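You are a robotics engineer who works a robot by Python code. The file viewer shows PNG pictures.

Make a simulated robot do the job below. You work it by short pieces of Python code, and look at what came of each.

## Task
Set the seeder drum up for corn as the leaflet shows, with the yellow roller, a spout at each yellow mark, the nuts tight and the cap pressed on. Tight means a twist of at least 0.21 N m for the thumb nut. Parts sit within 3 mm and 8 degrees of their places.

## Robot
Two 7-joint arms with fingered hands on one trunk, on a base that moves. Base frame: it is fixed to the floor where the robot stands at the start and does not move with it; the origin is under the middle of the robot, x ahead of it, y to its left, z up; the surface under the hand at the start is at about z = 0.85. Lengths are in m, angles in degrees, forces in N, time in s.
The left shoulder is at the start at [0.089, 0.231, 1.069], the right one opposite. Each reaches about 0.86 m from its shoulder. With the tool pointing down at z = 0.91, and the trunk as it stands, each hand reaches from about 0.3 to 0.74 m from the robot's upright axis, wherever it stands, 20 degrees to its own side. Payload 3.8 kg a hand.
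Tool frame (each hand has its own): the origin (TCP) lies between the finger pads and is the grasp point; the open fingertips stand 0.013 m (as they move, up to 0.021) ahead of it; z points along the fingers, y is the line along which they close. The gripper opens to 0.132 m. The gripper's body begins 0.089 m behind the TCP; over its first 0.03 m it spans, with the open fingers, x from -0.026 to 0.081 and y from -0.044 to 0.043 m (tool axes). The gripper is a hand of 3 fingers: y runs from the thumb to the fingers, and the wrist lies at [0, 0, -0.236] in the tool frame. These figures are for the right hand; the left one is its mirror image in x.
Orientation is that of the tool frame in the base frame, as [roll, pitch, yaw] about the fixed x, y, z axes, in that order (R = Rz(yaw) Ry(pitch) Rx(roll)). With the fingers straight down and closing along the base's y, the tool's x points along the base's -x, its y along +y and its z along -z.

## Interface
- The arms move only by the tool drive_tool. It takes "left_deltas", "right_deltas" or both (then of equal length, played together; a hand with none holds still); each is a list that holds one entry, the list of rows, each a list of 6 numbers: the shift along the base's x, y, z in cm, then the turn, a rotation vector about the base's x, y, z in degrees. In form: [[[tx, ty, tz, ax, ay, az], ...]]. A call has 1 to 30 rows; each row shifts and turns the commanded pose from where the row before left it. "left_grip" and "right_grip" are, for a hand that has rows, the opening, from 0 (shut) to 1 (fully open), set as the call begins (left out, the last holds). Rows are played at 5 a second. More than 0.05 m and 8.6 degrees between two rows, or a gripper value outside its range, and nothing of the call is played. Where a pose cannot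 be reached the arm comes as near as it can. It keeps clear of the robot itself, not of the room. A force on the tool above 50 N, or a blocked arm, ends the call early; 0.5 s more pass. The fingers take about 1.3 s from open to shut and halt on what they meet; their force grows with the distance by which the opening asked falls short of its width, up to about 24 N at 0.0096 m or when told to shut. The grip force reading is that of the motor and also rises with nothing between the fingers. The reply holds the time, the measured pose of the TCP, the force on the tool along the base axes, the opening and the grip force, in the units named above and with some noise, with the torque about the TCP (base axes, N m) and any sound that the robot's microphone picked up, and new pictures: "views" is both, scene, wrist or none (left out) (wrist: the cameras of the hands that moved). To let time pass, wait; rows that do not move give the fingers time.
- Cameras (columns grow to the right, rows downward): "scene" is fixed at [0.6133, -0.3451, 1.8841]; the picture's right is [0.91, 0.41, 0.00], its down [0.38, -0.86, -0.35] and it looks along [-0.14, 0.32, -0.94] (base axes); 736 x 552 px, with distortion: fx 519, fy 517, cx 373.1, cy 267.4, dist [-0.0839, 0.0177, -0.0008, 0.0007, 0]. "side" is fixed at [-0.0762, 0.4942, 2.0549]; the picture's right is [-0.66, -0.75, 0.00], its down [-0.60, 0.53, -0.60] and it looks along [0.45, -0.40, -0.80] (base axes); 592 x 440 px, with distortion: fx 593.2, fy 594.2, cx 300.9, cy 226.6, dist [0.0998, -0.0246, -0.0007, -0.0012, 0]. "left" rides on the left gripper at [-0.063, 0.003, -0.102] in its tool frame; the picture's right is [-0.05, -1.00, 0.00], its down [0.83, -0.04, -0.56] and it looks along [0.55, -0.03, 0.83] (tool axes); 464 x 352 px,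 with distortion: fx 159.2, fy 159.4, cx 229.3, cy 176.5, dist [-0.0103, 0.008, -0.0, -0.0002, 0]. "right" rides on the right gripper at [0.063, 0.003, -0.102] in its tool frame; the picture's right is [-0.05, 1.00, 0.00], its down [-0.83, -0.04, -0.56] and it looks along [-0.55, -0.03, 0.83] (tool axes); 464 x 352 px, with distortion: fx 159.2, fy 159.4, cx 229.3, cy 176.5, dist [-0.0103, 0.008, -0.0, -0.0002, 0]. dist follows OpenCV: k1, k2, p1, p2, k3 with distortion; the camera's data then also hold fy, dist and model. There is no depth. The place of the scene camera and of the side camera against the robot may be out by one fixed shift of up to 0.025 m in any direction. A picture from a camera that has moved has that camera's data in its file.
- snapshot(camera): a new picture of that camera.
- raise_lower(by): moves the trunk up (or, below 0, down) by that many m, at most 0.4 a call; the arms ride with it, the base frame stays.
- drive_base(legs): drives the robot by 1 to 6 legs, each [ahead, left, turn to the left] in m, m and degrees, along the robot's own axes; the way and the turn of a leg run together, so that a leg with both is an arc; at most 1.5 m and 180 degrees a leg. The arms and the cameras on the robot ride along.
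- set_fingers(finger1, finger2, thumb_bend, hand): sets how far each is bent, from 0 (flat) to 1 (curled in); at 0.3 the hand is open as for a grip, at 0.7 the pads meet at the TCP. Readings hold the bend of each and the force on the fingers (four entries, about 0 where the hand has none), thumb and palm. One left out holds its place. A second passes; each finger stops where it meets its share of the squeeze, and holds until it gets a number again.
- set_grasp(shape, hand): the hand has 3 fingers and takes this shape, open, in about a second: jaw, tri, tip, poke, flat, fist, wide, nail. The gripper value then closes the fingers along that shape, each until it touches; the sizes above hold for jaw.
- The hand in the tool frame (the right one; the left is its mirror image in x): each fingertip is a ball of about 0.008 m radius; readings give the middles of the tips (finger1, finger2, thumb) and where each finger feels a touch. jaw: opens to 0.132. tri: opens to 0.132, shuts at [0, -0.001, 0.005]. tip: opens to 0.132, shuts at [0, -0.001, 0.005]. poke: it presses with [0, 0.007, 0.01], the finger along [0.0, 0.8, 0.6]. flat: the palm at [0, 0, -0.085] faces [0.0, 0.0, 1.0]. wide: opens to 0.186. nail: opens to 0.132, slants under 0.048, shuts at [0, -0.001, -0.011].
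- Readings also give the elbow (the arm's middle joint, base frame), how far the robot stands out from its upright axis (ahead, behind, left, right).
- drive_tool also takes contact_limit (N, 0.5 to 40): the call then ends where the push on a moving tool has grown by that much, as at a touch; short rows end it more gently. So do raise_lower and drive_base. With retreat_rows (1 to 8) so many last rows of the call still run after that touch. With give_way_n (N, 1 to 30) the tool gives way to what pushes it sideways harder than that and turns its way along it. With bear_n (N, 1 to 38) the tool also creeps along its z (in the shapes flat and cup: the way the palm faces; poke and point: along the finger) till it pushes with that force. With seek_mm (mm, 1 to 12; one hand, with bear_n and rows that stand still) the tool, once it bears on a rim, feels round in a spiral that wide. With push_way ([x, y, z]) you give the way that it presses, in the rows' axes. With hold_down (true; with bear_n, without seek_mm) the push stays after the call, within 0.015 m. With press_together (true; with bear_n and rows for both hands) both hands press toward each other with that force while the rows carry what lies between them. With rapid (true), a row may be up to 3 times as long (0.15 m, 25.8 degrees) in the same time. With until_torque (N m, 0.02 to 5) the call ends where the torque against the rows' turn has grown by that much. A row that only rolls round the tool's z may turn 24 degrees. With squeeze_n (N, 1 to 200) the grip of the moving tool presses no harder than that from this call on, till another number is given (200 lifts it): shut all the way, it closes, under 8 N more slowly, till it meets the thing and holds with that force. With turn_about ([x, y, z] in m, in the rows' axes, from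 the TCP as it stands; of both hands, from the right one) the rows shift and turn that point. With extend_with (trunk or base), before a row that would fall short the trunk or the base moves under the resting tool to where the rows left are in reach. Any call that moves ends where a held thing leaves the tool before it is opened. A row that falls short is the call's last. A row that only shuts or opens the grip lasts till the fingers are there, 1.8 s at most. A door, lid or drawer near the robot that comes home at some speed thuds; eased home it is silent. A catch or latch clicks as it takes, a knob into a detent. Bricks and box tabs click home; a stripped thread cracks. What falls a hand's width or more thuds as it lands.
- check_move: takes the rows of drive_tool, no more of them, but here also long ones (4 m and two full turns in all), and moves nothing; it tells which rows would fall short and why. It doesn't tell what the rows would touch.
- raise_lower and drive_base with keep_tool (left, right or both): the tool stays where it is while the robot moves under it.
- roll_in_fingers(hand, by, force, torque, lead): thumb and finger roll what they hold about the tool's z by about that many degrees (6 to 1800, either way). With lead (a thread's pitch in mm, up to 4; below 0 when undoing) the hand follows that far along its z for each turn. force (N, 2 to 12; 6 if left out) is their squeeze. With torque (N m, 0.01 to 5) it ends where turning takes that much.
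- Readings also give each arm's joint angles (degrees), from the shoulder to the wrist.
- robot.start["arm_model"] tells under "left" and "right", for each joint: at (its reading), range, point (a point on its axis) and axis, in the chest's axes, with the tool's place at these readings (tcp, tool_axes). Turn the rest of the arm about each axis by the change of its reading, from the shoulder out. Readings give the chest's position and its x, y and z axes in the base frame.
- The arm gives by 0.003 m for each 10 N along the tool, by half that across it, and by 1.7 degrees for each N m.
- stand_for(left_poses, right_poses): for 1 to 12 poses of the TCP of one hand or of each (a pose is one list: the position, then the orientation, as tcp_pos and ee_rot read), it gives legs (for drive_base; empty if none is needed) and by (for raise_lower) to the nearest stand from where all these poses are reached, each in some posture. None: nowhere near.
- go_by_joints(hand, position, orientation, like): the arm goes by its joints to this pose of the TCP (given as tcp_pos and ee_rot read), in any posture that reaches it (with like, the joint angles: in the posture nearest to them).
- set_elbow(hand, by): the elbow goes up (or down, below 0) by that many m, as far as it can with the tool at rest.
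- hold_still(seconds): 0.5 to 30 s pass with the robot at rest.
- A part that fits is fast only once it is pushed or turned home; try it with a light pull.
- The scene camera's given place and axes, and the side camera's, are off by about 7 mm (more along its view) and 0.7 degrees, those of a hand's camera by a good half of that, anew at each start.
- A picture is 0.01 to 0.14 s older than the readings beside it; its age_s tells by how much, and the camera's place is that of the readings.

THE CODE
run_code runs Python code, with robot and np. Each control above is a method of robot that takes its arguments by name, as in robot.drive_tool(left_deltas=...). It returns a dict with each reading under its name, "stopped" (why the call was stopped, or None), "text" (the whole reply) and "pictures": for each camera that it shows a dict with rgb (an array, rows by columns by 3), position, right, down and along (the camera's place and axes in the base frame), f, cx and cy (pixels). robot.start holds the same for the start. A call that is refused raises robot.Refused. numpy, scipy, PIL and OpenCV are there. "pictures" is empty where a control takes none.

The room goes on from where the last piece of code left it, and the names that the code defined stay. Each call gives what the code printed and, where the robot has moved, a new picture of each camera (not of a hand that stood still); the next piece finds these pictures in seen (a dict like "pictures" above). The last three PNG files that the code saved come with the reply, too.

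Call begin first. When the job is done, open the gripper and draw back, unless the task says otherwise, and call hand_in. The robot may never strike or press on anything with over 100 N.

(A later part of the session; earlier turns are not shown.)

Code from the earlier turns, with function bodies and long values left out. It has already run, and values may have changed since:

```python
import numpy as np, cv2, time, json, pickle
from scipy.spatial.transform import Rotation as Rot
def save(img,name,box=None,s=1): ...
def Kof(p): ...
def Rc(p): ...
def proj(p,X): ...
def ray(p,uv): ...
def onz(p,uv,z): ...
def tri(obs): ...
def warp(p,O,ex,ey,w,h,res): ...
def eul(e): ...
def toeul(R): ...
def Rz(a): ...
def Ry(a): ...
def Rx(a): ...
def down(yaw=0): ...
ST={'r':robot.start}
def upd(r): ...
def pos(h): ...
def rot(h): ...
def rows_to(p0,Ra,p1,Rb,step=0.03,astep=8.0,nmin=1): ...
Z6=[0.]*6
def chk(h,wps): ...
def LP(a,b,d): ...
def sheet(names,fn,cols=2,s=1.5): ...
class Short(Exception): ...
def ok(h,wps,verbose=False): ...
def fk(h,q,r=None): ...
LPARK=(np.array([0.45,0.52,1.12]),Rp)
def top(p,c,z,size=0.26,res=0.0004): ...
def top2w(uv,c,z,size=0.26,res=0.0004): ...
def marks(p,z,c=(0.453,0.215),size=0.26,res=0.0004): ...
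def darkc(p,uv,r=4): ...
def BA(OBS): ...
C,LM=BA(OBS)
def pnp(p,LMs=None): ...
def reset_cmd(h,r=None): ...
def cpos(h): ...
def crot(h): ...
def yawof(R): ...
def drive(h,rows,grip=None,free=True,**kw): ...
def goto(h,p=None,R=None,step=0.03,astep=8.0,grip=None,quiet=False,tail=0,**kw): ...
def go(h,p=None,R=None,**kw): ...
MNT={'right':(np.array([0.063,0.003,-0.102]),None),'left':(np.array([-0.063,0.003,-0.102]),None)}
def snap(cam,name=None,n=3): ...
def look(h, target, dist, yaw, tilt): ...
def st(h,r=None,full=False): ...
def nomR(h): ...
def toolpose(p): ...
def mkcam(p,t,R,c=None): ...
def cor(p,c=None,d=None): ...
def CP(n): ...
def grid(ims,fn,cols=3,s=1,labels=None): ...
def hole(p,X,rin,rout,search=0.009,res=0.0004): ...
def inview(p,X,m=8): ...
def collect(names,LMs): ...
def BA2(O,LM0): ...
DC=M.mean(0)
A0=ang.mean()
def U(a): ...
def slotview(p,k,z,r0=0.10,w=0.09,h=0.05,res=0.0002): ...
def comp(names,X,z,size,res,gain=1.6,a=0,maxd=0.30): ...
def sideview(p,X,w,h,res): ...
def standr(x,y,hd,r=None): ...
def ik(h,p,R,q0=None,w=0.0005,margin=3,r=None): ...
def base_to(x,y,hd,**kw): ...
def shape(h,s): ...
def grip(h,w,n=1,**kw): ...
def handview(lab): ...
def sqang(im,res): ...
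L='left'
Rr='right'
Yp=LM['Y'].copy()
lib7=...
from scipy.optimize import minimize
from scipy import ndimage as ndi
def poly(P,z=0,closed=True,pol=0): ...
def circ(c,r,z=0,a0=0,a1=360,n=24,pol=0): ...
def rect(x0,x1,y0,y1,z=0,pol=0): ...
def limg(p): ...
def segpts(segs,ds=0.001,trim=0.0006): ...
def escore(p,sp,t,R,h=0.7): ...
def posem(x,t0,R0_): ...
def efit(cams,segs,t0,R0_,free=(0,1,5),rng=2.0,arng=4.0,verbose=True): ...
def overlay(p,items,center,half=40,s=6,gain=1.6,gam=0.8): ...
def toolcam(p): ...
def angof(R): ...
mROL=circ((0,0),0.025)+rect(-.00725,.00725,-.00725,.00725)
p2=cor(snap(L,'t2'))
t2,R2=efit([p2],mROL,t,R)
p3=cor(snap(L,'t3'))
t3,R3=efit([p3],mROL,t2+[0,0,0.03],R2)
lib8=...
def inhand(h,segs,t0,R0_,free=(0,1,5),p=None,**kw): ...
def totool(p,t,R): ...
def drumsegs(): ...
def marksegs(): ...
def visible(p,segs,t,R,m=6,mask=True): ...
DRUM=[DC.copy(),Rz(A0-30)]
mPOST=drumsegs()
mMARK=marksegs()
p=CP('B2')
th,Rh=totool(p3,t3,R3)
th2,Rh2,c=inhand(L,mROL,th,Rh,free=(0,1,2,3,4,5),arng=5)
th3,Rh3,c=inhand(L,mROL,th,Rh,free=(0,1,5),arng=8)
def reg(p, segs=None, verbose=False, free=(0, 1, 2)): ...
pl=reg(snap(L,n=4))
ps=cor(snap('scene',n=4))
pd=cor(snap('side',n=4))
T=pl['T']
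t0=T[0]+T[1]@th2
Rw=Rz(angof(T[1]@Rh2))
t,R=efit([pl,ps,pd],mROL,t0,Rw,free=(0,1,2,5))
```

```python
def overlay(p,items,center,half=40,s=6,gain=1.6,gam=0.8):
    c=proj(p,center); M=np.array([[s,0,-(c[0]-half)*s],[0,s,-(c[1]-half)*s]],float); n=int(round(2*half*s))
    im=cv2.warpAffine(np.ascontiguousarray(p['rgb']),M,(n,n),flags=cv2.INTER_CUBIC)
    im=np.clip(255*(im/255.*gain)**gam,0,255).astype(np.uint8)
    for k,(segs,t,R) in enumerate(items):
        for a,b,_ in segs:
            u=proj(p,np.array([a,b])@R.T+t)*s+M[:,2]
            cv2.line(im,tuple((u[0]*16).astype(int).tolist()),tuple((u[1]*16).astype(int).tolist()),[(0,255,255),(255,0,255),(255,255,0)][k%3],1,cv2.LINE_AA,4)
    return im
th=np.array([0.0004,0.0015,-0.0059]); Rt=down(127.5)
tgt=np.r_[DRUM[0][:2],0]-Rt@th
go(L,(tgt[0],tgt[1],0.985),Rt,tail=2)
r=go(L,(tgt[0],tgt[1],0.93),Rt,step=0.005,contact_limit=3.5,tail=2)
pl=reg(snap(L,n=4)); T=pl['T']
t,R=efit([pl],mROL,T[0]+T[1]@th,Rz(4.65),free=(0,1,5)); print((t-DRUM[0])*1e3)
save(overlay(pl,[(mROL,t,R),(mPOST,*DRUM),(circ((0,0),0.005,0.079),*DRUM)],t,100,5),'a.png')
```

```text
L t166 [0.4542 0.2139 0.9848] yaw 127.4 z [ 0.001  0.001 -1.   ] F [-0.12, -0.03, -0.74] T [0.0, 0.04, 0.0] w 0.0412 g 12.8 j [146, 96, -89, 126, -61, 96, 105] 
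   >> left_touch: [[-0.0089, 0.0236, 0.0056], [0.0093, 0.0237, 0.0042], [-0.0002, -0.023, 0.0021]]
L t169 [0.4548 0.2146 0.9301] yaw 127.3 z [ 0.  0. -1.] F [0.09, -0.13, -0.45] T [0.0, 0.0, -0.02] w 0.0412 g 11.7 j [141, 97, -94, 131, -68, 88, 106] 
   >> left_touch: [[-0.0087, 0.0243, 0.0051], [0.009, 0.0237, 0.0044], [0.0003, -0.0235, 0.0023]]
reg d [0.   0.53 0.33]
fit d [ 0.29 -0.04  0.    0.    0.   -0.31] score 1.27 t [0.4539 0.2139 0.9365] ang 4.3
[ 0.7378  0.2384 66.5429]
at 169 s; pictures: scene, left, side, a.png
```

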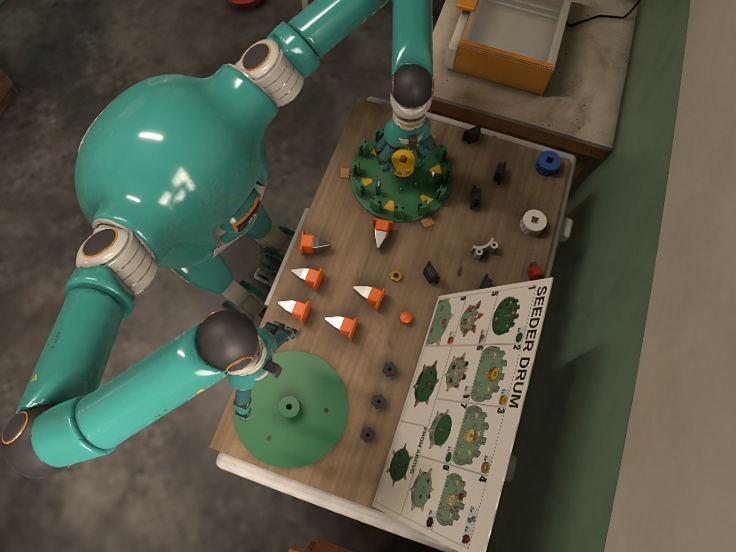

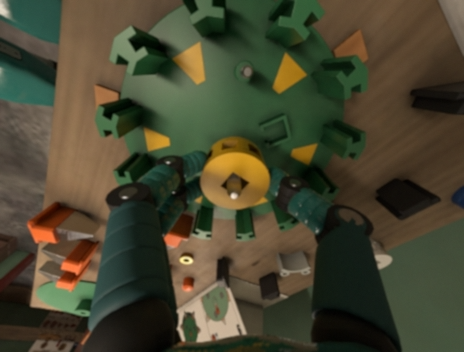

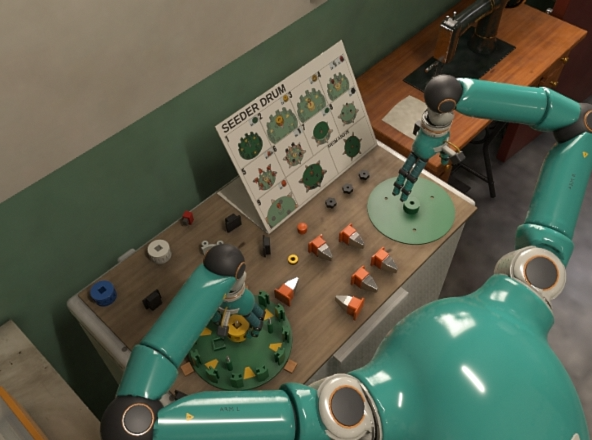

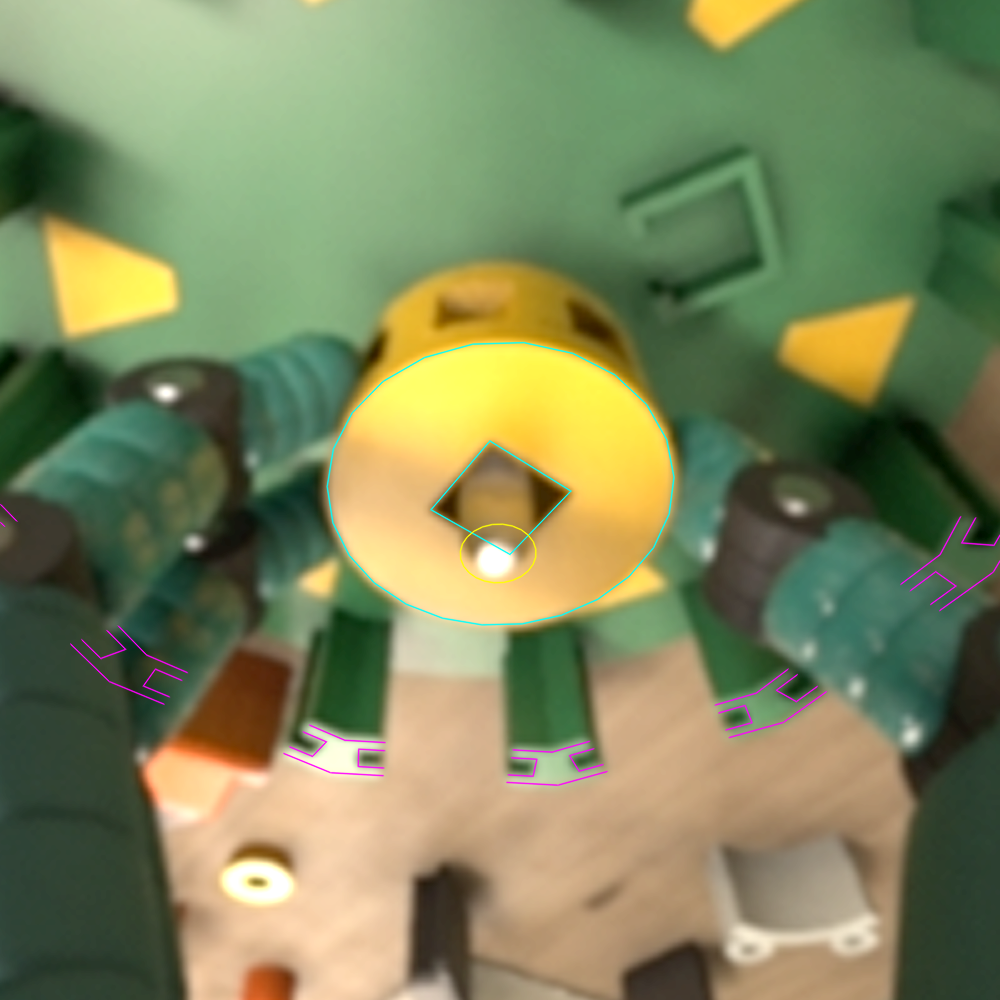

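```python
go(L,cpos(L)+[-0.0007,-0.0002,0],Rz(0.3)@crot(L),quiet=True)
r=go(L,np.r_[cpos(L)[:2],0.891],step=0.003,contact_limit=4,tail=2)
r=drive(L,[Z6]*3); st(L,full=True)
```

```text
L t173 [0.4539 0.2132 0.8944] yaw 127.9 z [ 0.001 -0.001 -1.   ] F [0.49, 1.29, 4.18] T [0.0, 0.04, -0.03] w 0.0411 g 12.3 j [136, 97, -96, 134, -73, 83, 107] STOP: stopped in row 16 (left hand): the force on the tool changed by as much as was asked; the commanded pose now lies on the row's line, as far along as the tool got
   >> left_touch: [[-0.0092, 0.0234, 0.0048], [0.0093, 0.0236, 0.0046], [0.0001, -0.0222, 0.0035]]
   >> stopped in row 16 (left hand): the force on the tool changed by as much as was asked; the commanded pose now lies on the row's line, as far along as the tool got
L t174 [0.4539 0.2132 0.8944] yaw 127.9 z [ 0.001 -0.001 -1.   ] F [0.09, 0.36, 0.69] T [-0.02, 0.01, -0.02] w 0.0411 g 11.6 j [136, 97, -96, 134, -73, 83, 107] 
   el [0.3215, 0.4855, 1.1578] tips [[-0.0119, 0.0288, 0.0049], [0.0124, 0.0293, 0.0056], [-0.0001, -0.0286, 0.003]] ff [5.8, 5.8, 0.0, 0.0, 11.1, 0.0] bend [0.58, 0.57, 0.58]
   >> left_touch: [[-0.0092, 0.0236, 0.0051], [0.0093, 0.0236, 0.0047], [0.0002, -0.0226, 0.0032]]
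at 174 s; pictures: scene, left, side
```

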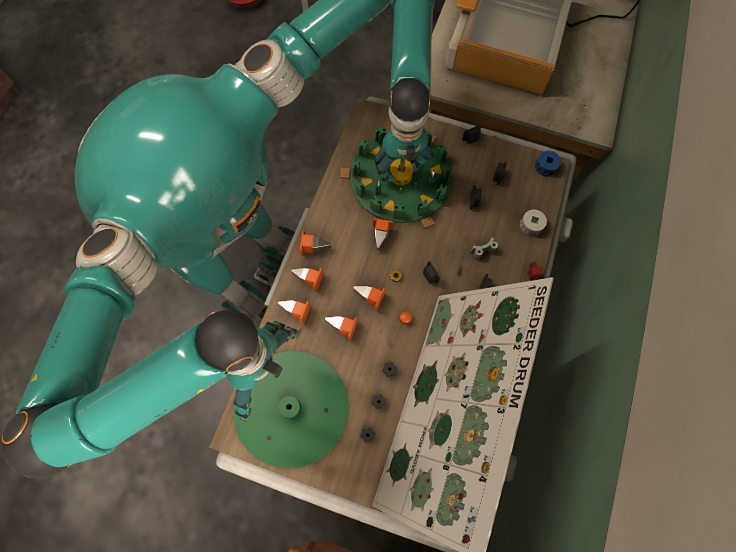

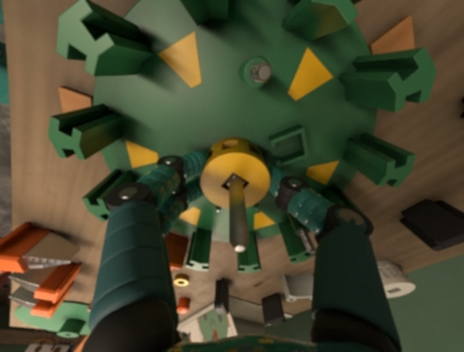

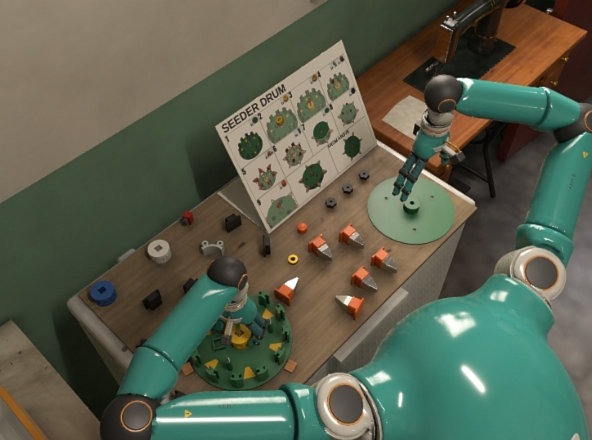

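```python
_st2=st
def st(h,r=None,full=False):
    r=r or ST['r']; r2=dict(r); r2['text']='\n'.join(l for l in r['text'].split('\n') if (full or '_touch' not in l) and not (r['stopped'] and l.startswith(str(r['stopped'])[:20])))
    if r['stopped']: r2['stopped']=str(r['stopped'])[:110]
    _st2(h,r2,full)
grip(L,0.062); st(L)
go(L,np.r_[cpos(L)[:2],0.99],step=0.01,contact_limit=4,tail=2)
pl=reg(snap(L,'G0',n=4)); ps=cor(snap('scene',n=4)); pd=cor(snap('side',n=4))
t,R=efit([pl,ps,pd],mROL[:24],DRUM[0]+[0,0,0.03],Rz(4.65),free=(0,1,2))
grid([overlay(a,[(mROL,t,R)],t,h,240/h) for a,h in[(pl,40),(ps,24),(pd,24)]],'a.png',3)
```

```text
L t175 [0.454  0.2132 0.8941] yaw 127.9 z [ 0.001 -0.001 -1.   ] F [-0.14, -0.04, 0.5] T [0.02, 0.02, 0.0] w 0.0623 g 0.0 j [136, 97, -96, 134, -73, 83, 108] 
L t180 [0.4539 0.2147 0.9878] yaw 127.9 z [ 0.002 -0.    -1.   ] F [-0.2, -0.21, 0.42] T [-0.02, -0.03, 0.0] w 0.0618 g 0.1 j [144, 96, -87, 126, -61, 96, 106] 
reg d [-0.41  0.25 -0.69]
fit d [-0.43 -0.11  0.07  0.    0.    0.  ] score 1.47 t [0.4528 0.2136 0.9001] ang 4.7
at 180 s; pictures: scene, left, side, a.png
```

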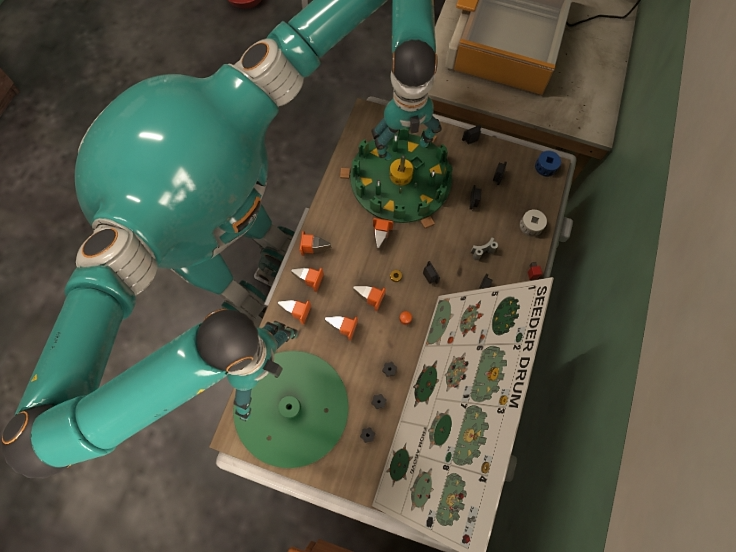

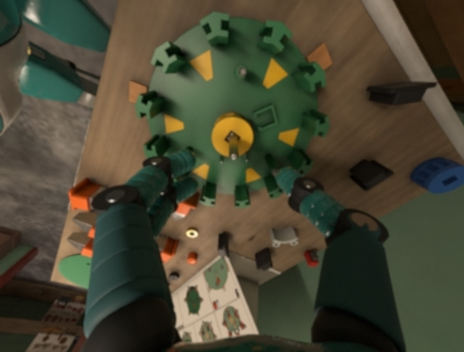

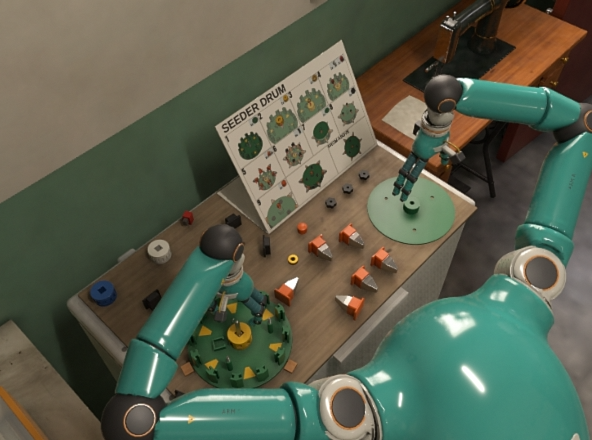

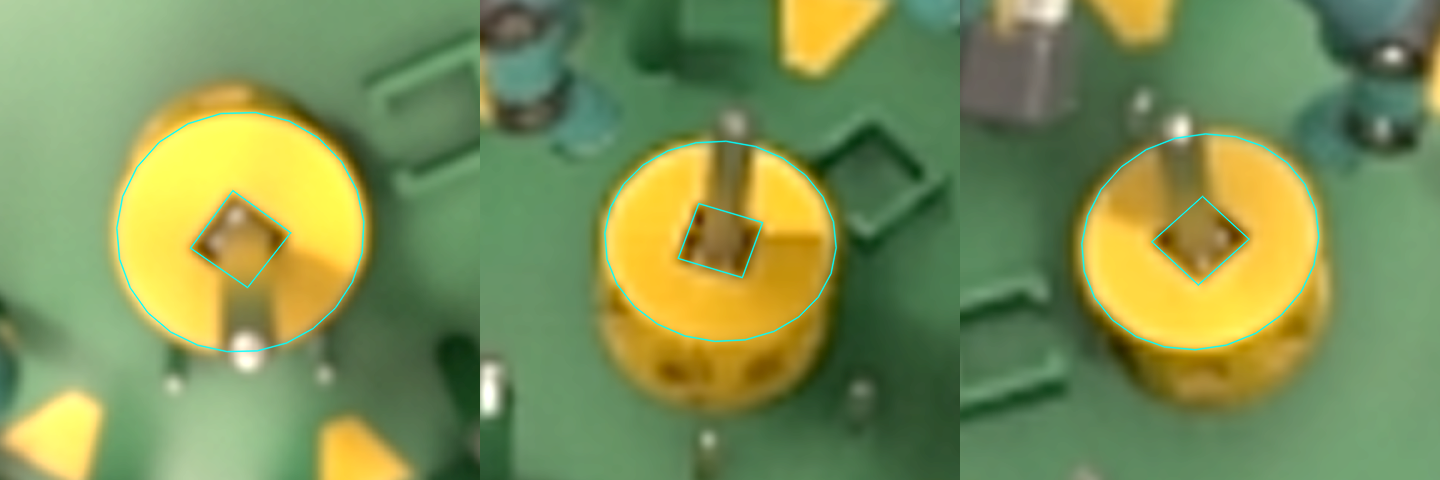

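```python
def park_left():
    go(L,(0.52,0.32,1.04),down(80),quiet=True)
    go(L,(0.52,0.42,1.08),Rx(15)@Ry(-15)@down(60),quiet=True)
    go(L,(0.50,0.52,1.12),LPARK[1])
park_left()
shape(Rr,'tip'); grip(Rr,0.05)
N=LM['N']
go(Rr,(0.48,-0.05,1.0),down(0))
ps_=[]
for X,yaw in [((N[0]+0.01,N[1],0.925),0),((N[0]-0.035,N[1]+0.01,0.925),-20),((N[0],N[1],0.925),70)]:
    go(Rr,X,down(yaw),tail=2); ps_.append(cor(snap(Rr,'H%d'%len(ps_),n=4)))
mNUT=circ((0,0),0.012)+circ((0,0),0.005,n=12)
t,R=efit(ps_,mNUT,N,np.eye(3),free=(0,1,2))
grid([overlay(a,[(mNUT,t,R),(circ((0,0),0.012,-0.009),t,R)],t,20,11) for a in ps_]+[overlay(a,[],t,20,11) for a in ps_],'a.png',3)
```

```text
L t184 [0.4983 0.5217 1.1212] yaw 59.1 z [ 0.367  0.401 -0.839] F [0.6, -1.1, -0.5] T [-0.01, 0.02, -0.01] w 0.0618 g 0.0 j [136, 120, -66, 107, -98, 114, -14] 
R t189 [ 0.4783 -0.0492  1.    ] yaw -0.0 z [ 0.002 -0.005 -1.   ] F [0.0, 0.9, 0.2] T [0.03, -0.01, -0.02] w 0.0501 g 0.0 j [144, 46, -82, 97, 118, -92, -15] 
R t191 [ 0.5438 -0.005   0.9245] yaw -0.0 z [ 0.002 -0.003 -1.   ] F [0.23, -0.31, 0.06] T [0.02, -0.04, 0.03] w 0.0501 g 0.1 j [137, 34, -86, 81, 110, -87, -21] 
R t192 [0.499  0.0034 0.9251] yaw -20.1 z [-0.002  0.001 -1.   ] F [-0.51, 0.22, -0.11] T [0.0, 0.04, -0.02] w 0.0501 g 0.1 j [141, 36, -88, 92, 113, -84, 6] 
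R t195 [ 0.5337 -0.0084  0.9243] yaw 70.0 z [ 0. -0. -1.] F [-0.43, 0.32, 0.2] T [0.01, 0.01, -0.02] w 0.0501 g 0.1 j [132, 35, -78, 85, 105, -92, -88] 
fit d [-0.39  0.39  0.04  0.    0.    0.  ] score 1.14 t [ 0.5329 -0.0071  0.8714] ang 0.0
at 195 s; pictures: scene, right, left, side, a.png
```

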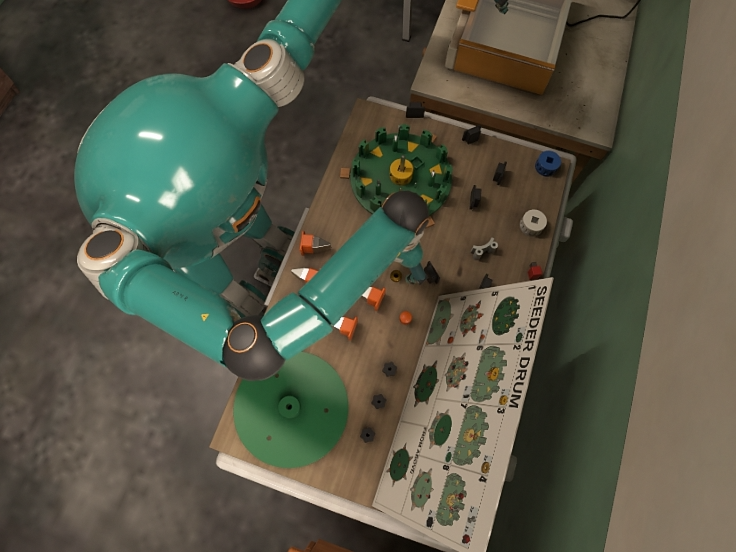

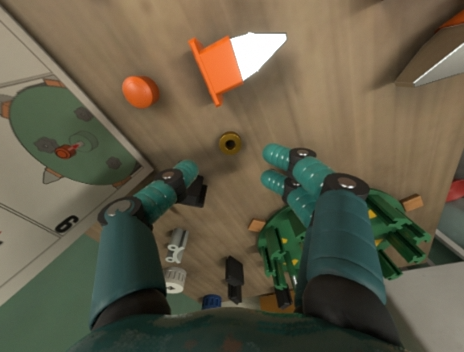

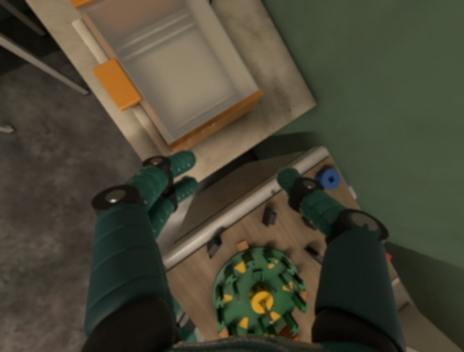

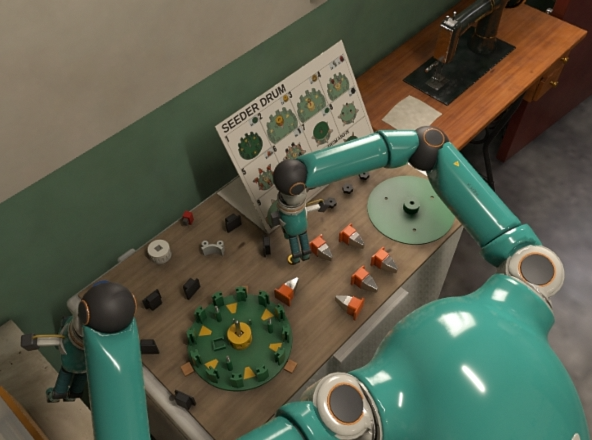

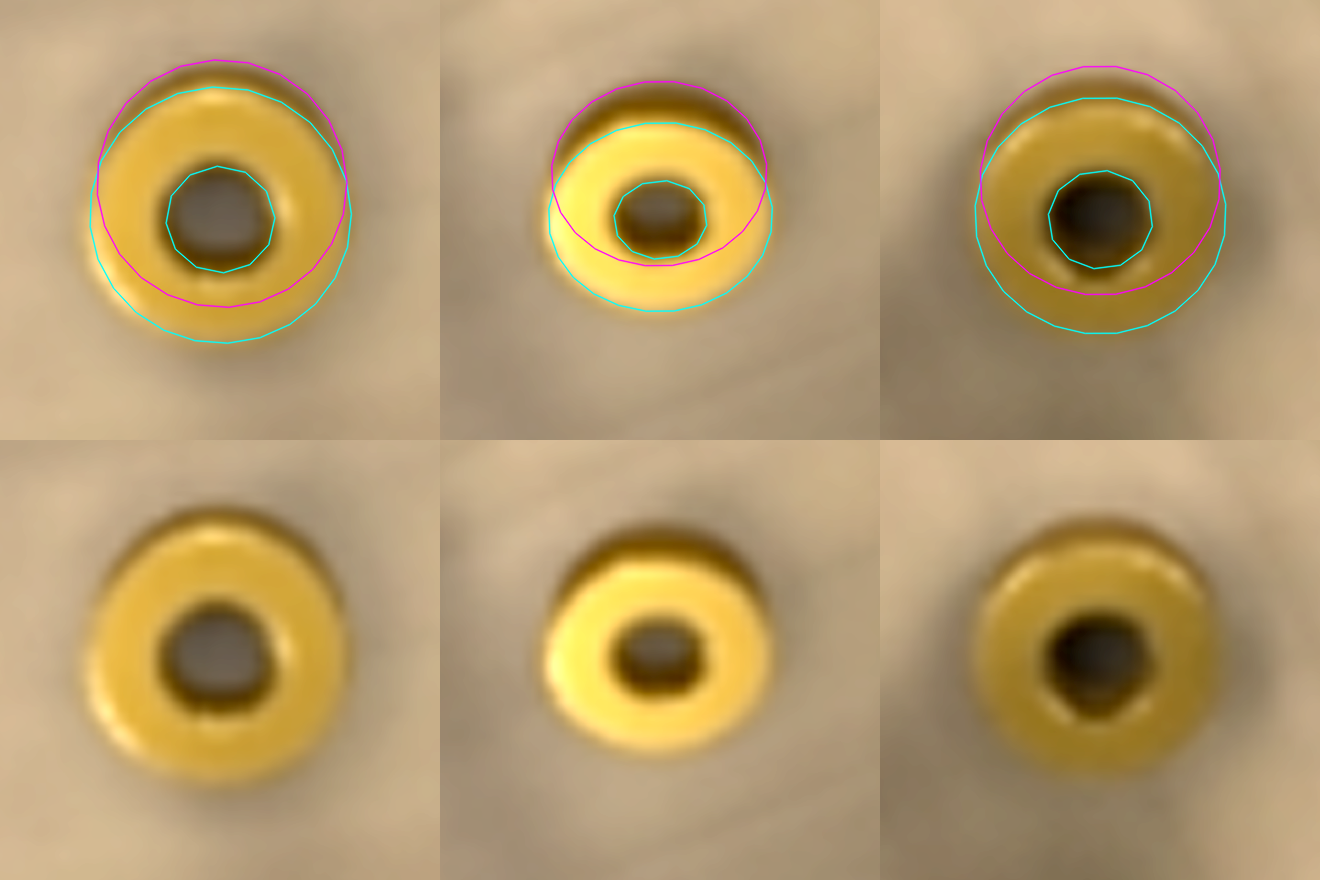

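```python
N=t.copy(); LM['N']=N
grip(Rr,0.036)
Rt=down(70); g=N-Rt[:,1]*0.0015
go(Rr,(g[0],g[1],0.885),Rt,step=0.01,tail=2)
p=cor(snap(Rr,n=3)); t,R=efit([p],mNUT,N,np.eye(3),free=(0,1)); print(totool(p,t,R)[0])
r=go(Rr,np.r_[cpos(Rr)[:2],0.870],step=0.002,contact_limit=3); st(Rr,full=True)
r=drive(Rr,[Z6]*3); st(Rr,full=True)
p=cor(snap(Rr,n=3)); t,R=efit([p],mNUT,N,np.eye(3),free=(0,1)); print(totool(p,t,R)[0])
save(overlay(p,[(mNUT,t,R)],t,70,6),'a.png')
```

```text
R t197 [ 0.5325 -0.0071  0.8867] yaw 69.9 z [ 0.002 -0.001 -1.   ] F [-0.38, 0.09, -0.56] T [-0.01, -0.02, -0.01] w 0.037 g 0.0 j [130, 34, -81, 86, 103, -88, -87] 
fit d [-0.17 -0.07  0.    0.    0.    0.  ] score 1.18 t [ 0.5327 -0.0072  0.8714] ang 0.0
[0.0005 0.0007 0.0143]
R t199 [ 0.5334 -0.0071  0.8767] yaw 69.9 z [ 0. -0. -1.] F [0.4, -0.8, 2.5] T [0.01, -0.01, -0.01] w 0.0361 g 0.1 j [129, 34, -81, 87, 102, -88, -87] STOP: stopped in row 7 (right hand): the force on the tool changed by as much as was asked; the commanded pose now l
R t199 [ 0.5334 -0.0071  0.8767] yaw 69.9 z [ 0. -0. -1.] F [0.4, -0.8, 2.5] T [0.01, -0.01, -0.01] w 0.0361 g 0.1 j [129, 34, -81, 87, 102, -88, -87] STOP: stopped in row 7 (right hand): the force on the tool changed by as much as was asked; the commanded pose now l
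   el [0.4207, -0.2862, 1.1212] tips [[0.0117, 0.0261, 0.0051], [-0.0108, 0.0256, 0.0043], [0.0006, -0.0272, 0.0041]] ff [0.9, 1.0, 0.0, 0.0, 0.1, 0.0] bend [0.59, 0.59, 0.59]
   >> right_touch: [[0.012, 0.0252, 0.015], [-0.0116, 0.025, 0.015], -]
R t200 [ 0.5335 -0.0071  0.8767] yaw 69.9 z [ 0. -0. -1.] F [0.59, -0.4, 1.72] T [0.0, 0.06, 0.0] w 0.0362 g 0.1 j [129, 34, -81, 87, 102, -88, -87] 
   el [0.4207, -0.2862, 1.1212] tips [[0.0117, 0.0261, 0.0051], [-0.0108, 0.0256, 0.0043], [0.0006, -0.0272, 0.0041]] ff [1.1, 0.5, 0.0, 0.0, 0.0, 0.1] bend [0.59, 0.59, 0.59]
   >> right_touch: [[0.0114, 0.025, 0.0154], [-0.0111, 0.0257, 0.0153], -]
fit d [ 0.54 -0.03  0.    0.    0.    0.  ] score 1.21 t [ 0.5334 -0.0071  0.8714] ang 0.0
[0.0005 0.0008 0.0055]
at 200 s; pictures: scene, right, side, a.png
```

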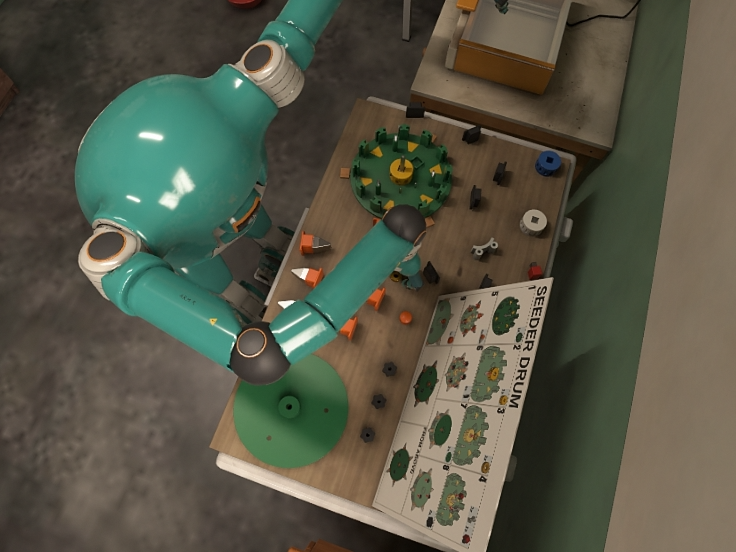

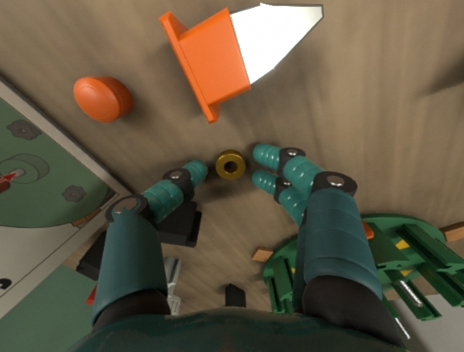

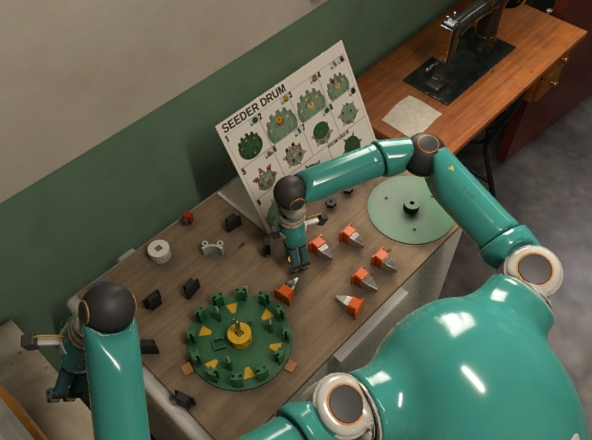

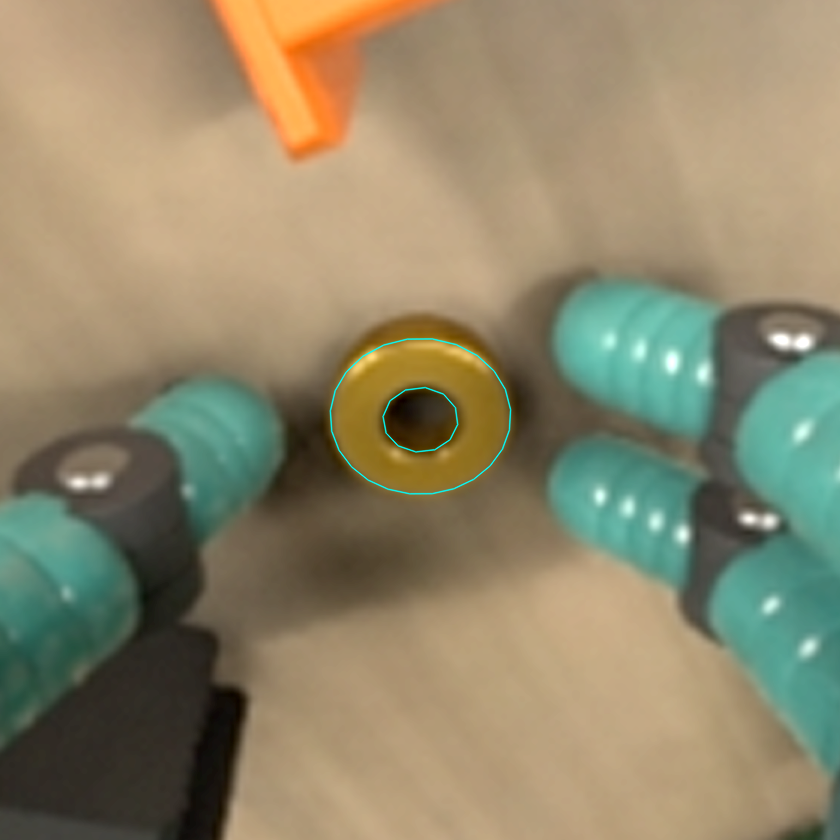

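```python
r=drive(Rr,[Z6]*3,grip=0,squeeze_n=6,bear_n=3); st(Rr,full=True)
r=drive(Rr,[Z6]*3); st(Rr,full=True)
p=cor(snap(Rr,n=3)); t,R=efit([p],mNUT,N,np.eye(3),free=(0,1)); th,Rh=totool(p,t,R); print(th)
r=go(Rr,cpos(Rr)+[0,0,0.008],step=0.002,tail=3); st(Rr,full=True)
th2,Rh2,c=inhand(Rr,mNUT,th,Rh,free=(0,1))
grid([overlay(p,[(mNUT,t,R)],t,45,7),overlay(c,[(mNUT,th2,Rh2)],th2,45,7)],'a.png',2)
```

```text
R t201 [ 0.5334 -0.007   0.8763] yaw 69.9 z [ 0. -0. -1.] F [0.17, -0.03, 1.35] T [0.03, 0.01, 0.01] w 0.0179 g 5.8 j [129, 34, -81, 87, 102, -87, -87] 
   el [0.4207, -0.2862, 1.1212] tips [[0.0122, 0.0158, 0.0045], [-0.0116, 0.0143, 0.0058], [0.0001, -0.0175, 0.0031]] ff [3.0, 4.6, 0.1, 0.0, 4.8, 0.1] bend [0.66, 0.66, 0.64]
   >> right_touch: [[0.0085, 0.0107, 0.0071], [-0.0092, 0.0119, 0.0098], [-0.0011, -0.0107, 0.0042]]
R t202 [ 0.5333 -0.007   0.8763] yaw 69.9 z [ 0.001  0.002 -1.   ] F [-0.33, 0.17, 2.82] T [0.03, 0.04, 0.02] w 0.0178 g 6.0 j [129, 34, -81, 87, 102, -87, -87] 
   el [0.4216, -0.2866, 1.118] tips [[0.0122, 0.0158, 0.0045], [-0.0116, 0.0143, 0.0058], [0.0001, -0.0175, 0.0031]] ff [2.9, 4.9, 0.0, 0.1, 4.9, 0.1] bend [0.66, 0.66, 0.64]
   >> right_touch: [[0.0076, 0.0112, 0.0058], [-0.0088, 0.0121, 0.0085], [-0.0009, -0.0105, 0.0056]]
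fit d [0.44 0.15 0.   0.   0.   0.  ] score 0.97 t [ 0.5333 -0.0069  0.8714] ang 0.0
[0.0004 0.0007 0.0051]
R t204 [ 0.5348 -0.0055  0.8824] yaw 69.9 z [ 0. -0. -1.] F [-0.21, -0.06, -0.39] T [0.01, 0.0, 0.03] w 0.0177 g 6.4 j [129, 34, -81, 86, 102, -88, -87] 
R t204 [ 0.5348 -0.0055  0.8824] yaw 69.9 z [ 0. -0. -1.] F [-0.21, -0.06, -0.39] T [0.01, 0.0, 0.03] w 0.0177 g 6.4 j [129, 34, -81, 86, 102, -88, -87] 
   el [0.4191, -0.2829, 1.1224] tips [[0.0122, 0.0158, 0.0045], [-0.0116, 0.0143, 0.0058], [0.0001, -0.0175, 0.0031]] ff [2.5, 2.5, 0.0, 0.0, 4.4, 0.0] bend [0.66, 0.66, 0.64]
   >> right_touch: [[0.008, 0.0101, 0.0046], [-0.0069, 0.0098, 0.0059], [-0.0008, -0.0106, 0.0048]]
fit d [-0.13 -0.03  0.    0.    0.    0.  ] score 1.01 t [0.0005 0.0008 0.0051] ang -110.1
at 204 s; pictures: scene, right, side, a.png
```

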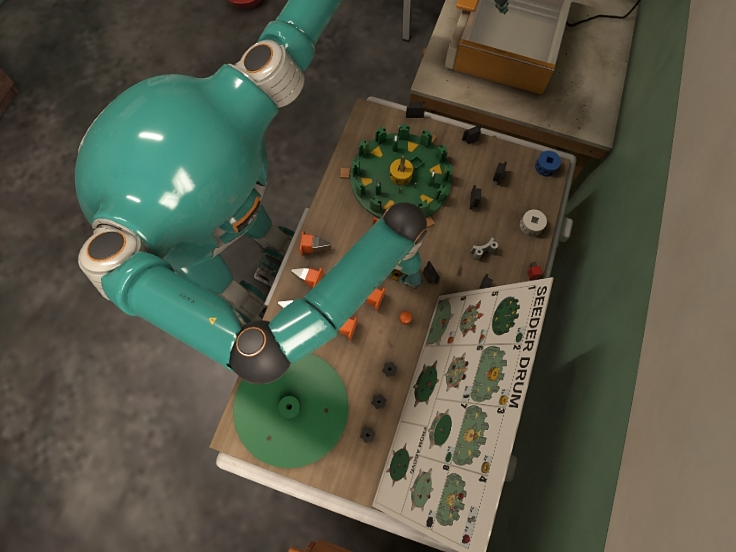

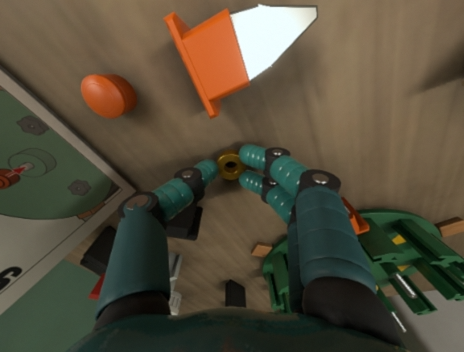

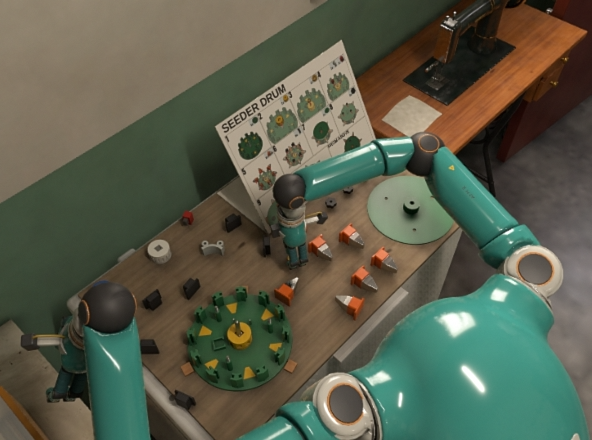

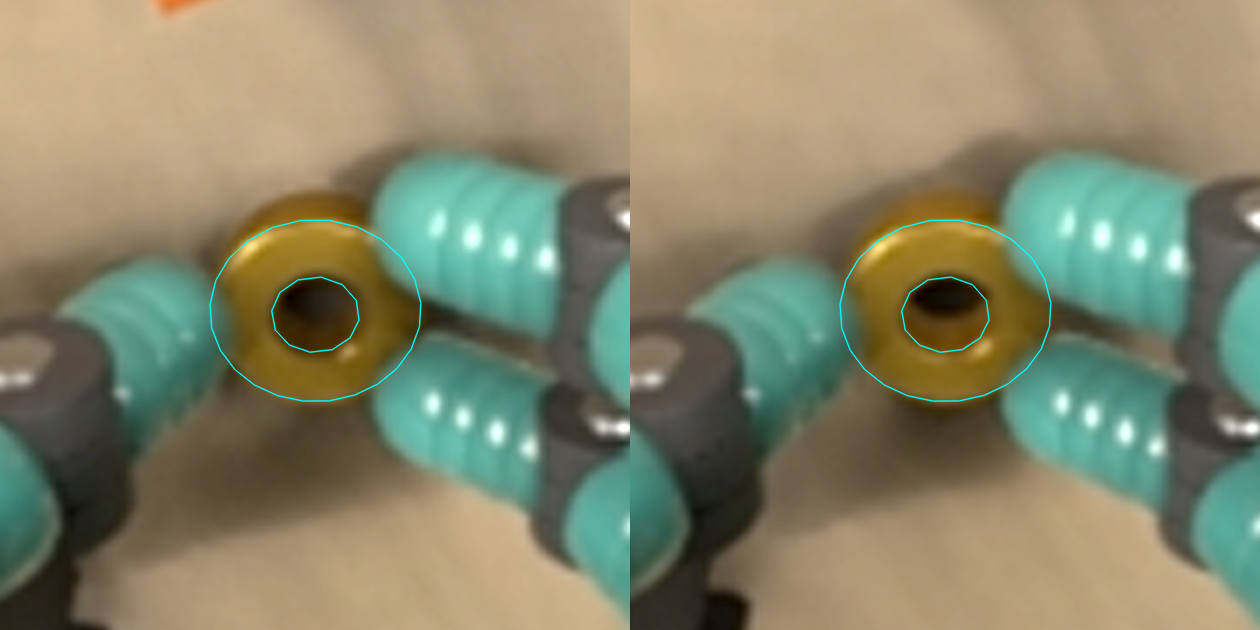

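```python
def reg(p,segs=None,verbose=False,free=(0,1,2)):
    p=dict(p); p.pop('d',None); c=cor(p); segs=segs or (mPOST+mMARK)
    t,R=efit([c],visible(c,segs,*DRUM),*DRUM,free=free,rng=1.5,arng=0.5,verbose=verbose)
    p['d']=np.r_[DRUM[0]-t,0,0,0]; return cor(p)
def align(h,th,target,segs=None,n=2,tol=0.00025):
    # bring the tool point th over target (xy), judged by the drum in the hand picture
    for i in range(n+1):
        p=reg(snap(h,n=3),segs); T=p['T']; e=np.asarray(target)[:2]-(T[0]+T[1]@th)[:2]
        print('align err mm',(e*1e3).round(2),'z %.4f'%(T[0]+T[1]@th)[2],'reg',(p['d'][:3]*1e3).round(1))
        if np.linalg.norm(e)<tol or i==n: break
        drive(h,[[e[0]*100,e[1]*100,0,0,0,0],Z6,Z6],free=False)
    return p
go(Rr,np.r_[cpos(Rr)[:2],0.99],step=0.015)
Rt=down(65); th=th2.copy(); tg=DRUM[0]-Rt@th
go(Rr,(tg[0],tg[1],0.99),Rt,step=0.02)
go(Rr,(tg[0],tg[1],0.972),Rt,step=0.006,tail=2)
th3,Rh3,c=inhand(Rr,mNUT,th,Rh,free=(0,1))
p=align(Rr,th3,DRUM[0])
SH=circ((0,0),0.005,0.078,n=12)+circ((0,0),0.005,0.05,n=12)
save(overlay(p,[(mNUT,p['T'][0]+p['T'][1]@th3,np.eye(3)),(SH,*DRUM),(mPOST,*DRUM)],p['T'][0]+[0,0,-0.03],80,7),'a.png')
```

```text
R t206 [ 0.5338 -0.0062  0.9893] yaw 69.9 z [ 0. -0. -1.] F [-0.3, -0.8, 0.1] T [0.01, -0.01, 0.02] w 0.0177 g 6.1 j [138, 34, -75, 79, 109, -98, -90] 
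R t209 [0.4521 0.2139 0.9893] yaw 65.0 z [ 0.004  0.    -1.   ] F [-0.3, 0.5, -0.1] T [0.01, -0.03, -0.01] w 0.0164 g 6.1 j [150, -3, -74, 44, 111, -99, -80] 
R t210 [0.4539 0.213  0.9719] yaw 65.0 z [ 0.004  0.    -1.   ] F [0.23, -0.05, -0.46] T [-0.04, -0.01, 0.04] w 0.016 g 6.1 j [147, -3, -74, 48, 110, -96, -79] 
fit d [ 0.12 -0.41  0.    0.    0.    0.  ] score 1.00 t [0.0008 0.0006 0.0051] ang -110.1
align err mm [-0.28  1.62] z 0.9664 reg [ 0.5 -0.6 -0.2]
align err mm [-0.72  0.18] z 0.9668 reg [ 0.1 -1.1 -0.4]
align err mm [-0.06 -0.87] z 0.9668 reg [0.4 0.  0.1]
at 211 s; pictures: scene, right, side, a.png
```

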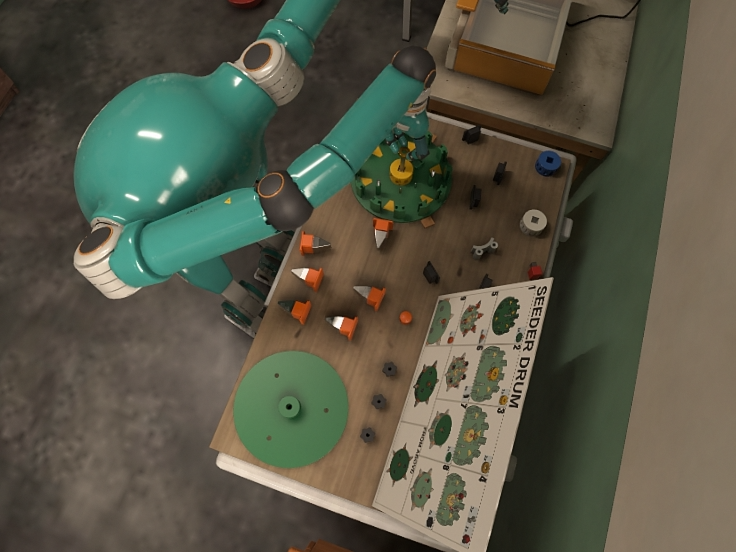

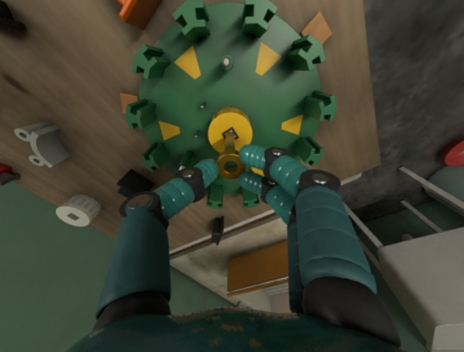

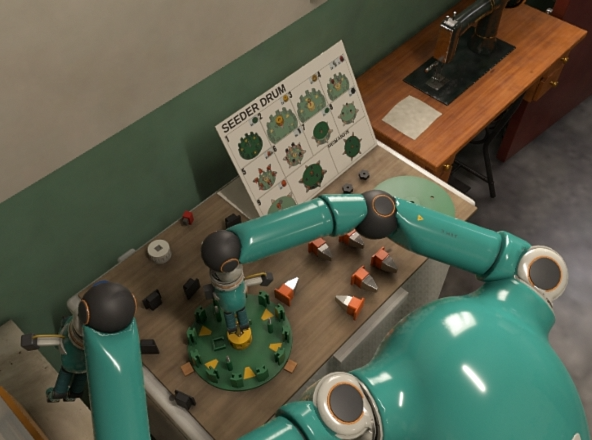

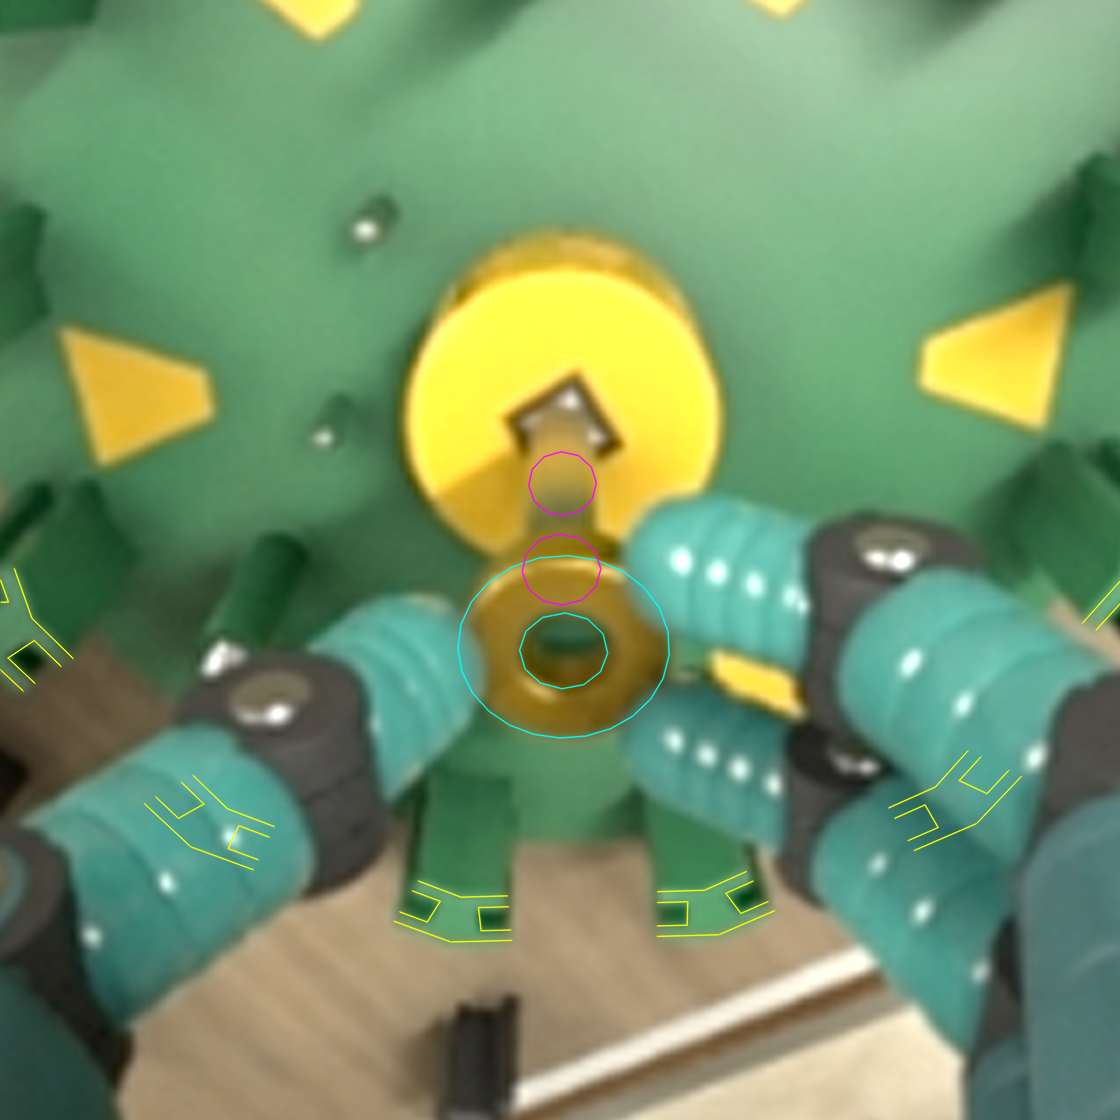

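```python
th=th3
drive(Rr,[[0,-0.05,0,0,0,0]],free=False)
r=go(Rr,cpos(Rr)-[0,0,0.018],step=0.002,contact_limit=3,tail=2); st(Rr,full=True)
p=reg(snap(Rr)); T=p['T']; print((T[0]+T[1]@th-DRUM[0])*1e3)
th4,Rh4,c=inhand(Rr,mNUT[:24],th,Rh,free=(0,1))
save(overlay(p,[(mNUT,p['T'][0]+p['T'][1]@th3,np.eye(3)),(SH,*DRUM)],p['T'][0]+[0,0,-0.01],50,8),'a.png')
```

```text
R t215 [0.4522 0.2135 0.9557] yaw 65.0 z [ 0.006  0.001 -1.   ] F [0.38, -0.11, 1.46] T [0.03, 0.01, -0.01] w 0.0119 g 6.2 j [145, -3, -75, 50, 108, -95, -77] STOP: stopped in row 12 (right hand): the force on the tool changed by as much as was asked; the commanded pose now 
R t215 [0.4522 0.2135 0.9557] yaw 65.0 z [ 0.006  0.001 -1.   ] F [0.38, -0.11, 1.46] T [0.03, 0.01, -0.01] w 0.0119 g 6.2 j [145, -3, -75, 50, 108, -95, -77] STOP: stopped in row 12 (right hand): the force on the tool changed by as much as was asked; the commanded pose now 
   el [0.3598, -0.0687, 1.1546] tips [[0.0115, 0.0117, 0.0046], [-0.0121, 0.0118, 0.0048], [-0.0002, -0.0116, 0.0024]] ff [1.9, 1.9, 0.0, 0.0, 3.0, 0.1] bend [0.68, 0.68, 0.67]
   >> right_touch: [[0.0075, 0.0079, 0.0074], [-0.0072, 0.0079, 0.0071], [0.0004, -0.0113, 0.0118]]
[-1.1476 -0.5592 79.9082]
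fit d [ 2.51 -1.19  0.    0.    0.    0.  ] score 0.73 t [ 0.0011 -0.0022  0.0051] ang -110.1
at 215 s; pictures: scene, right, side, a.png
```

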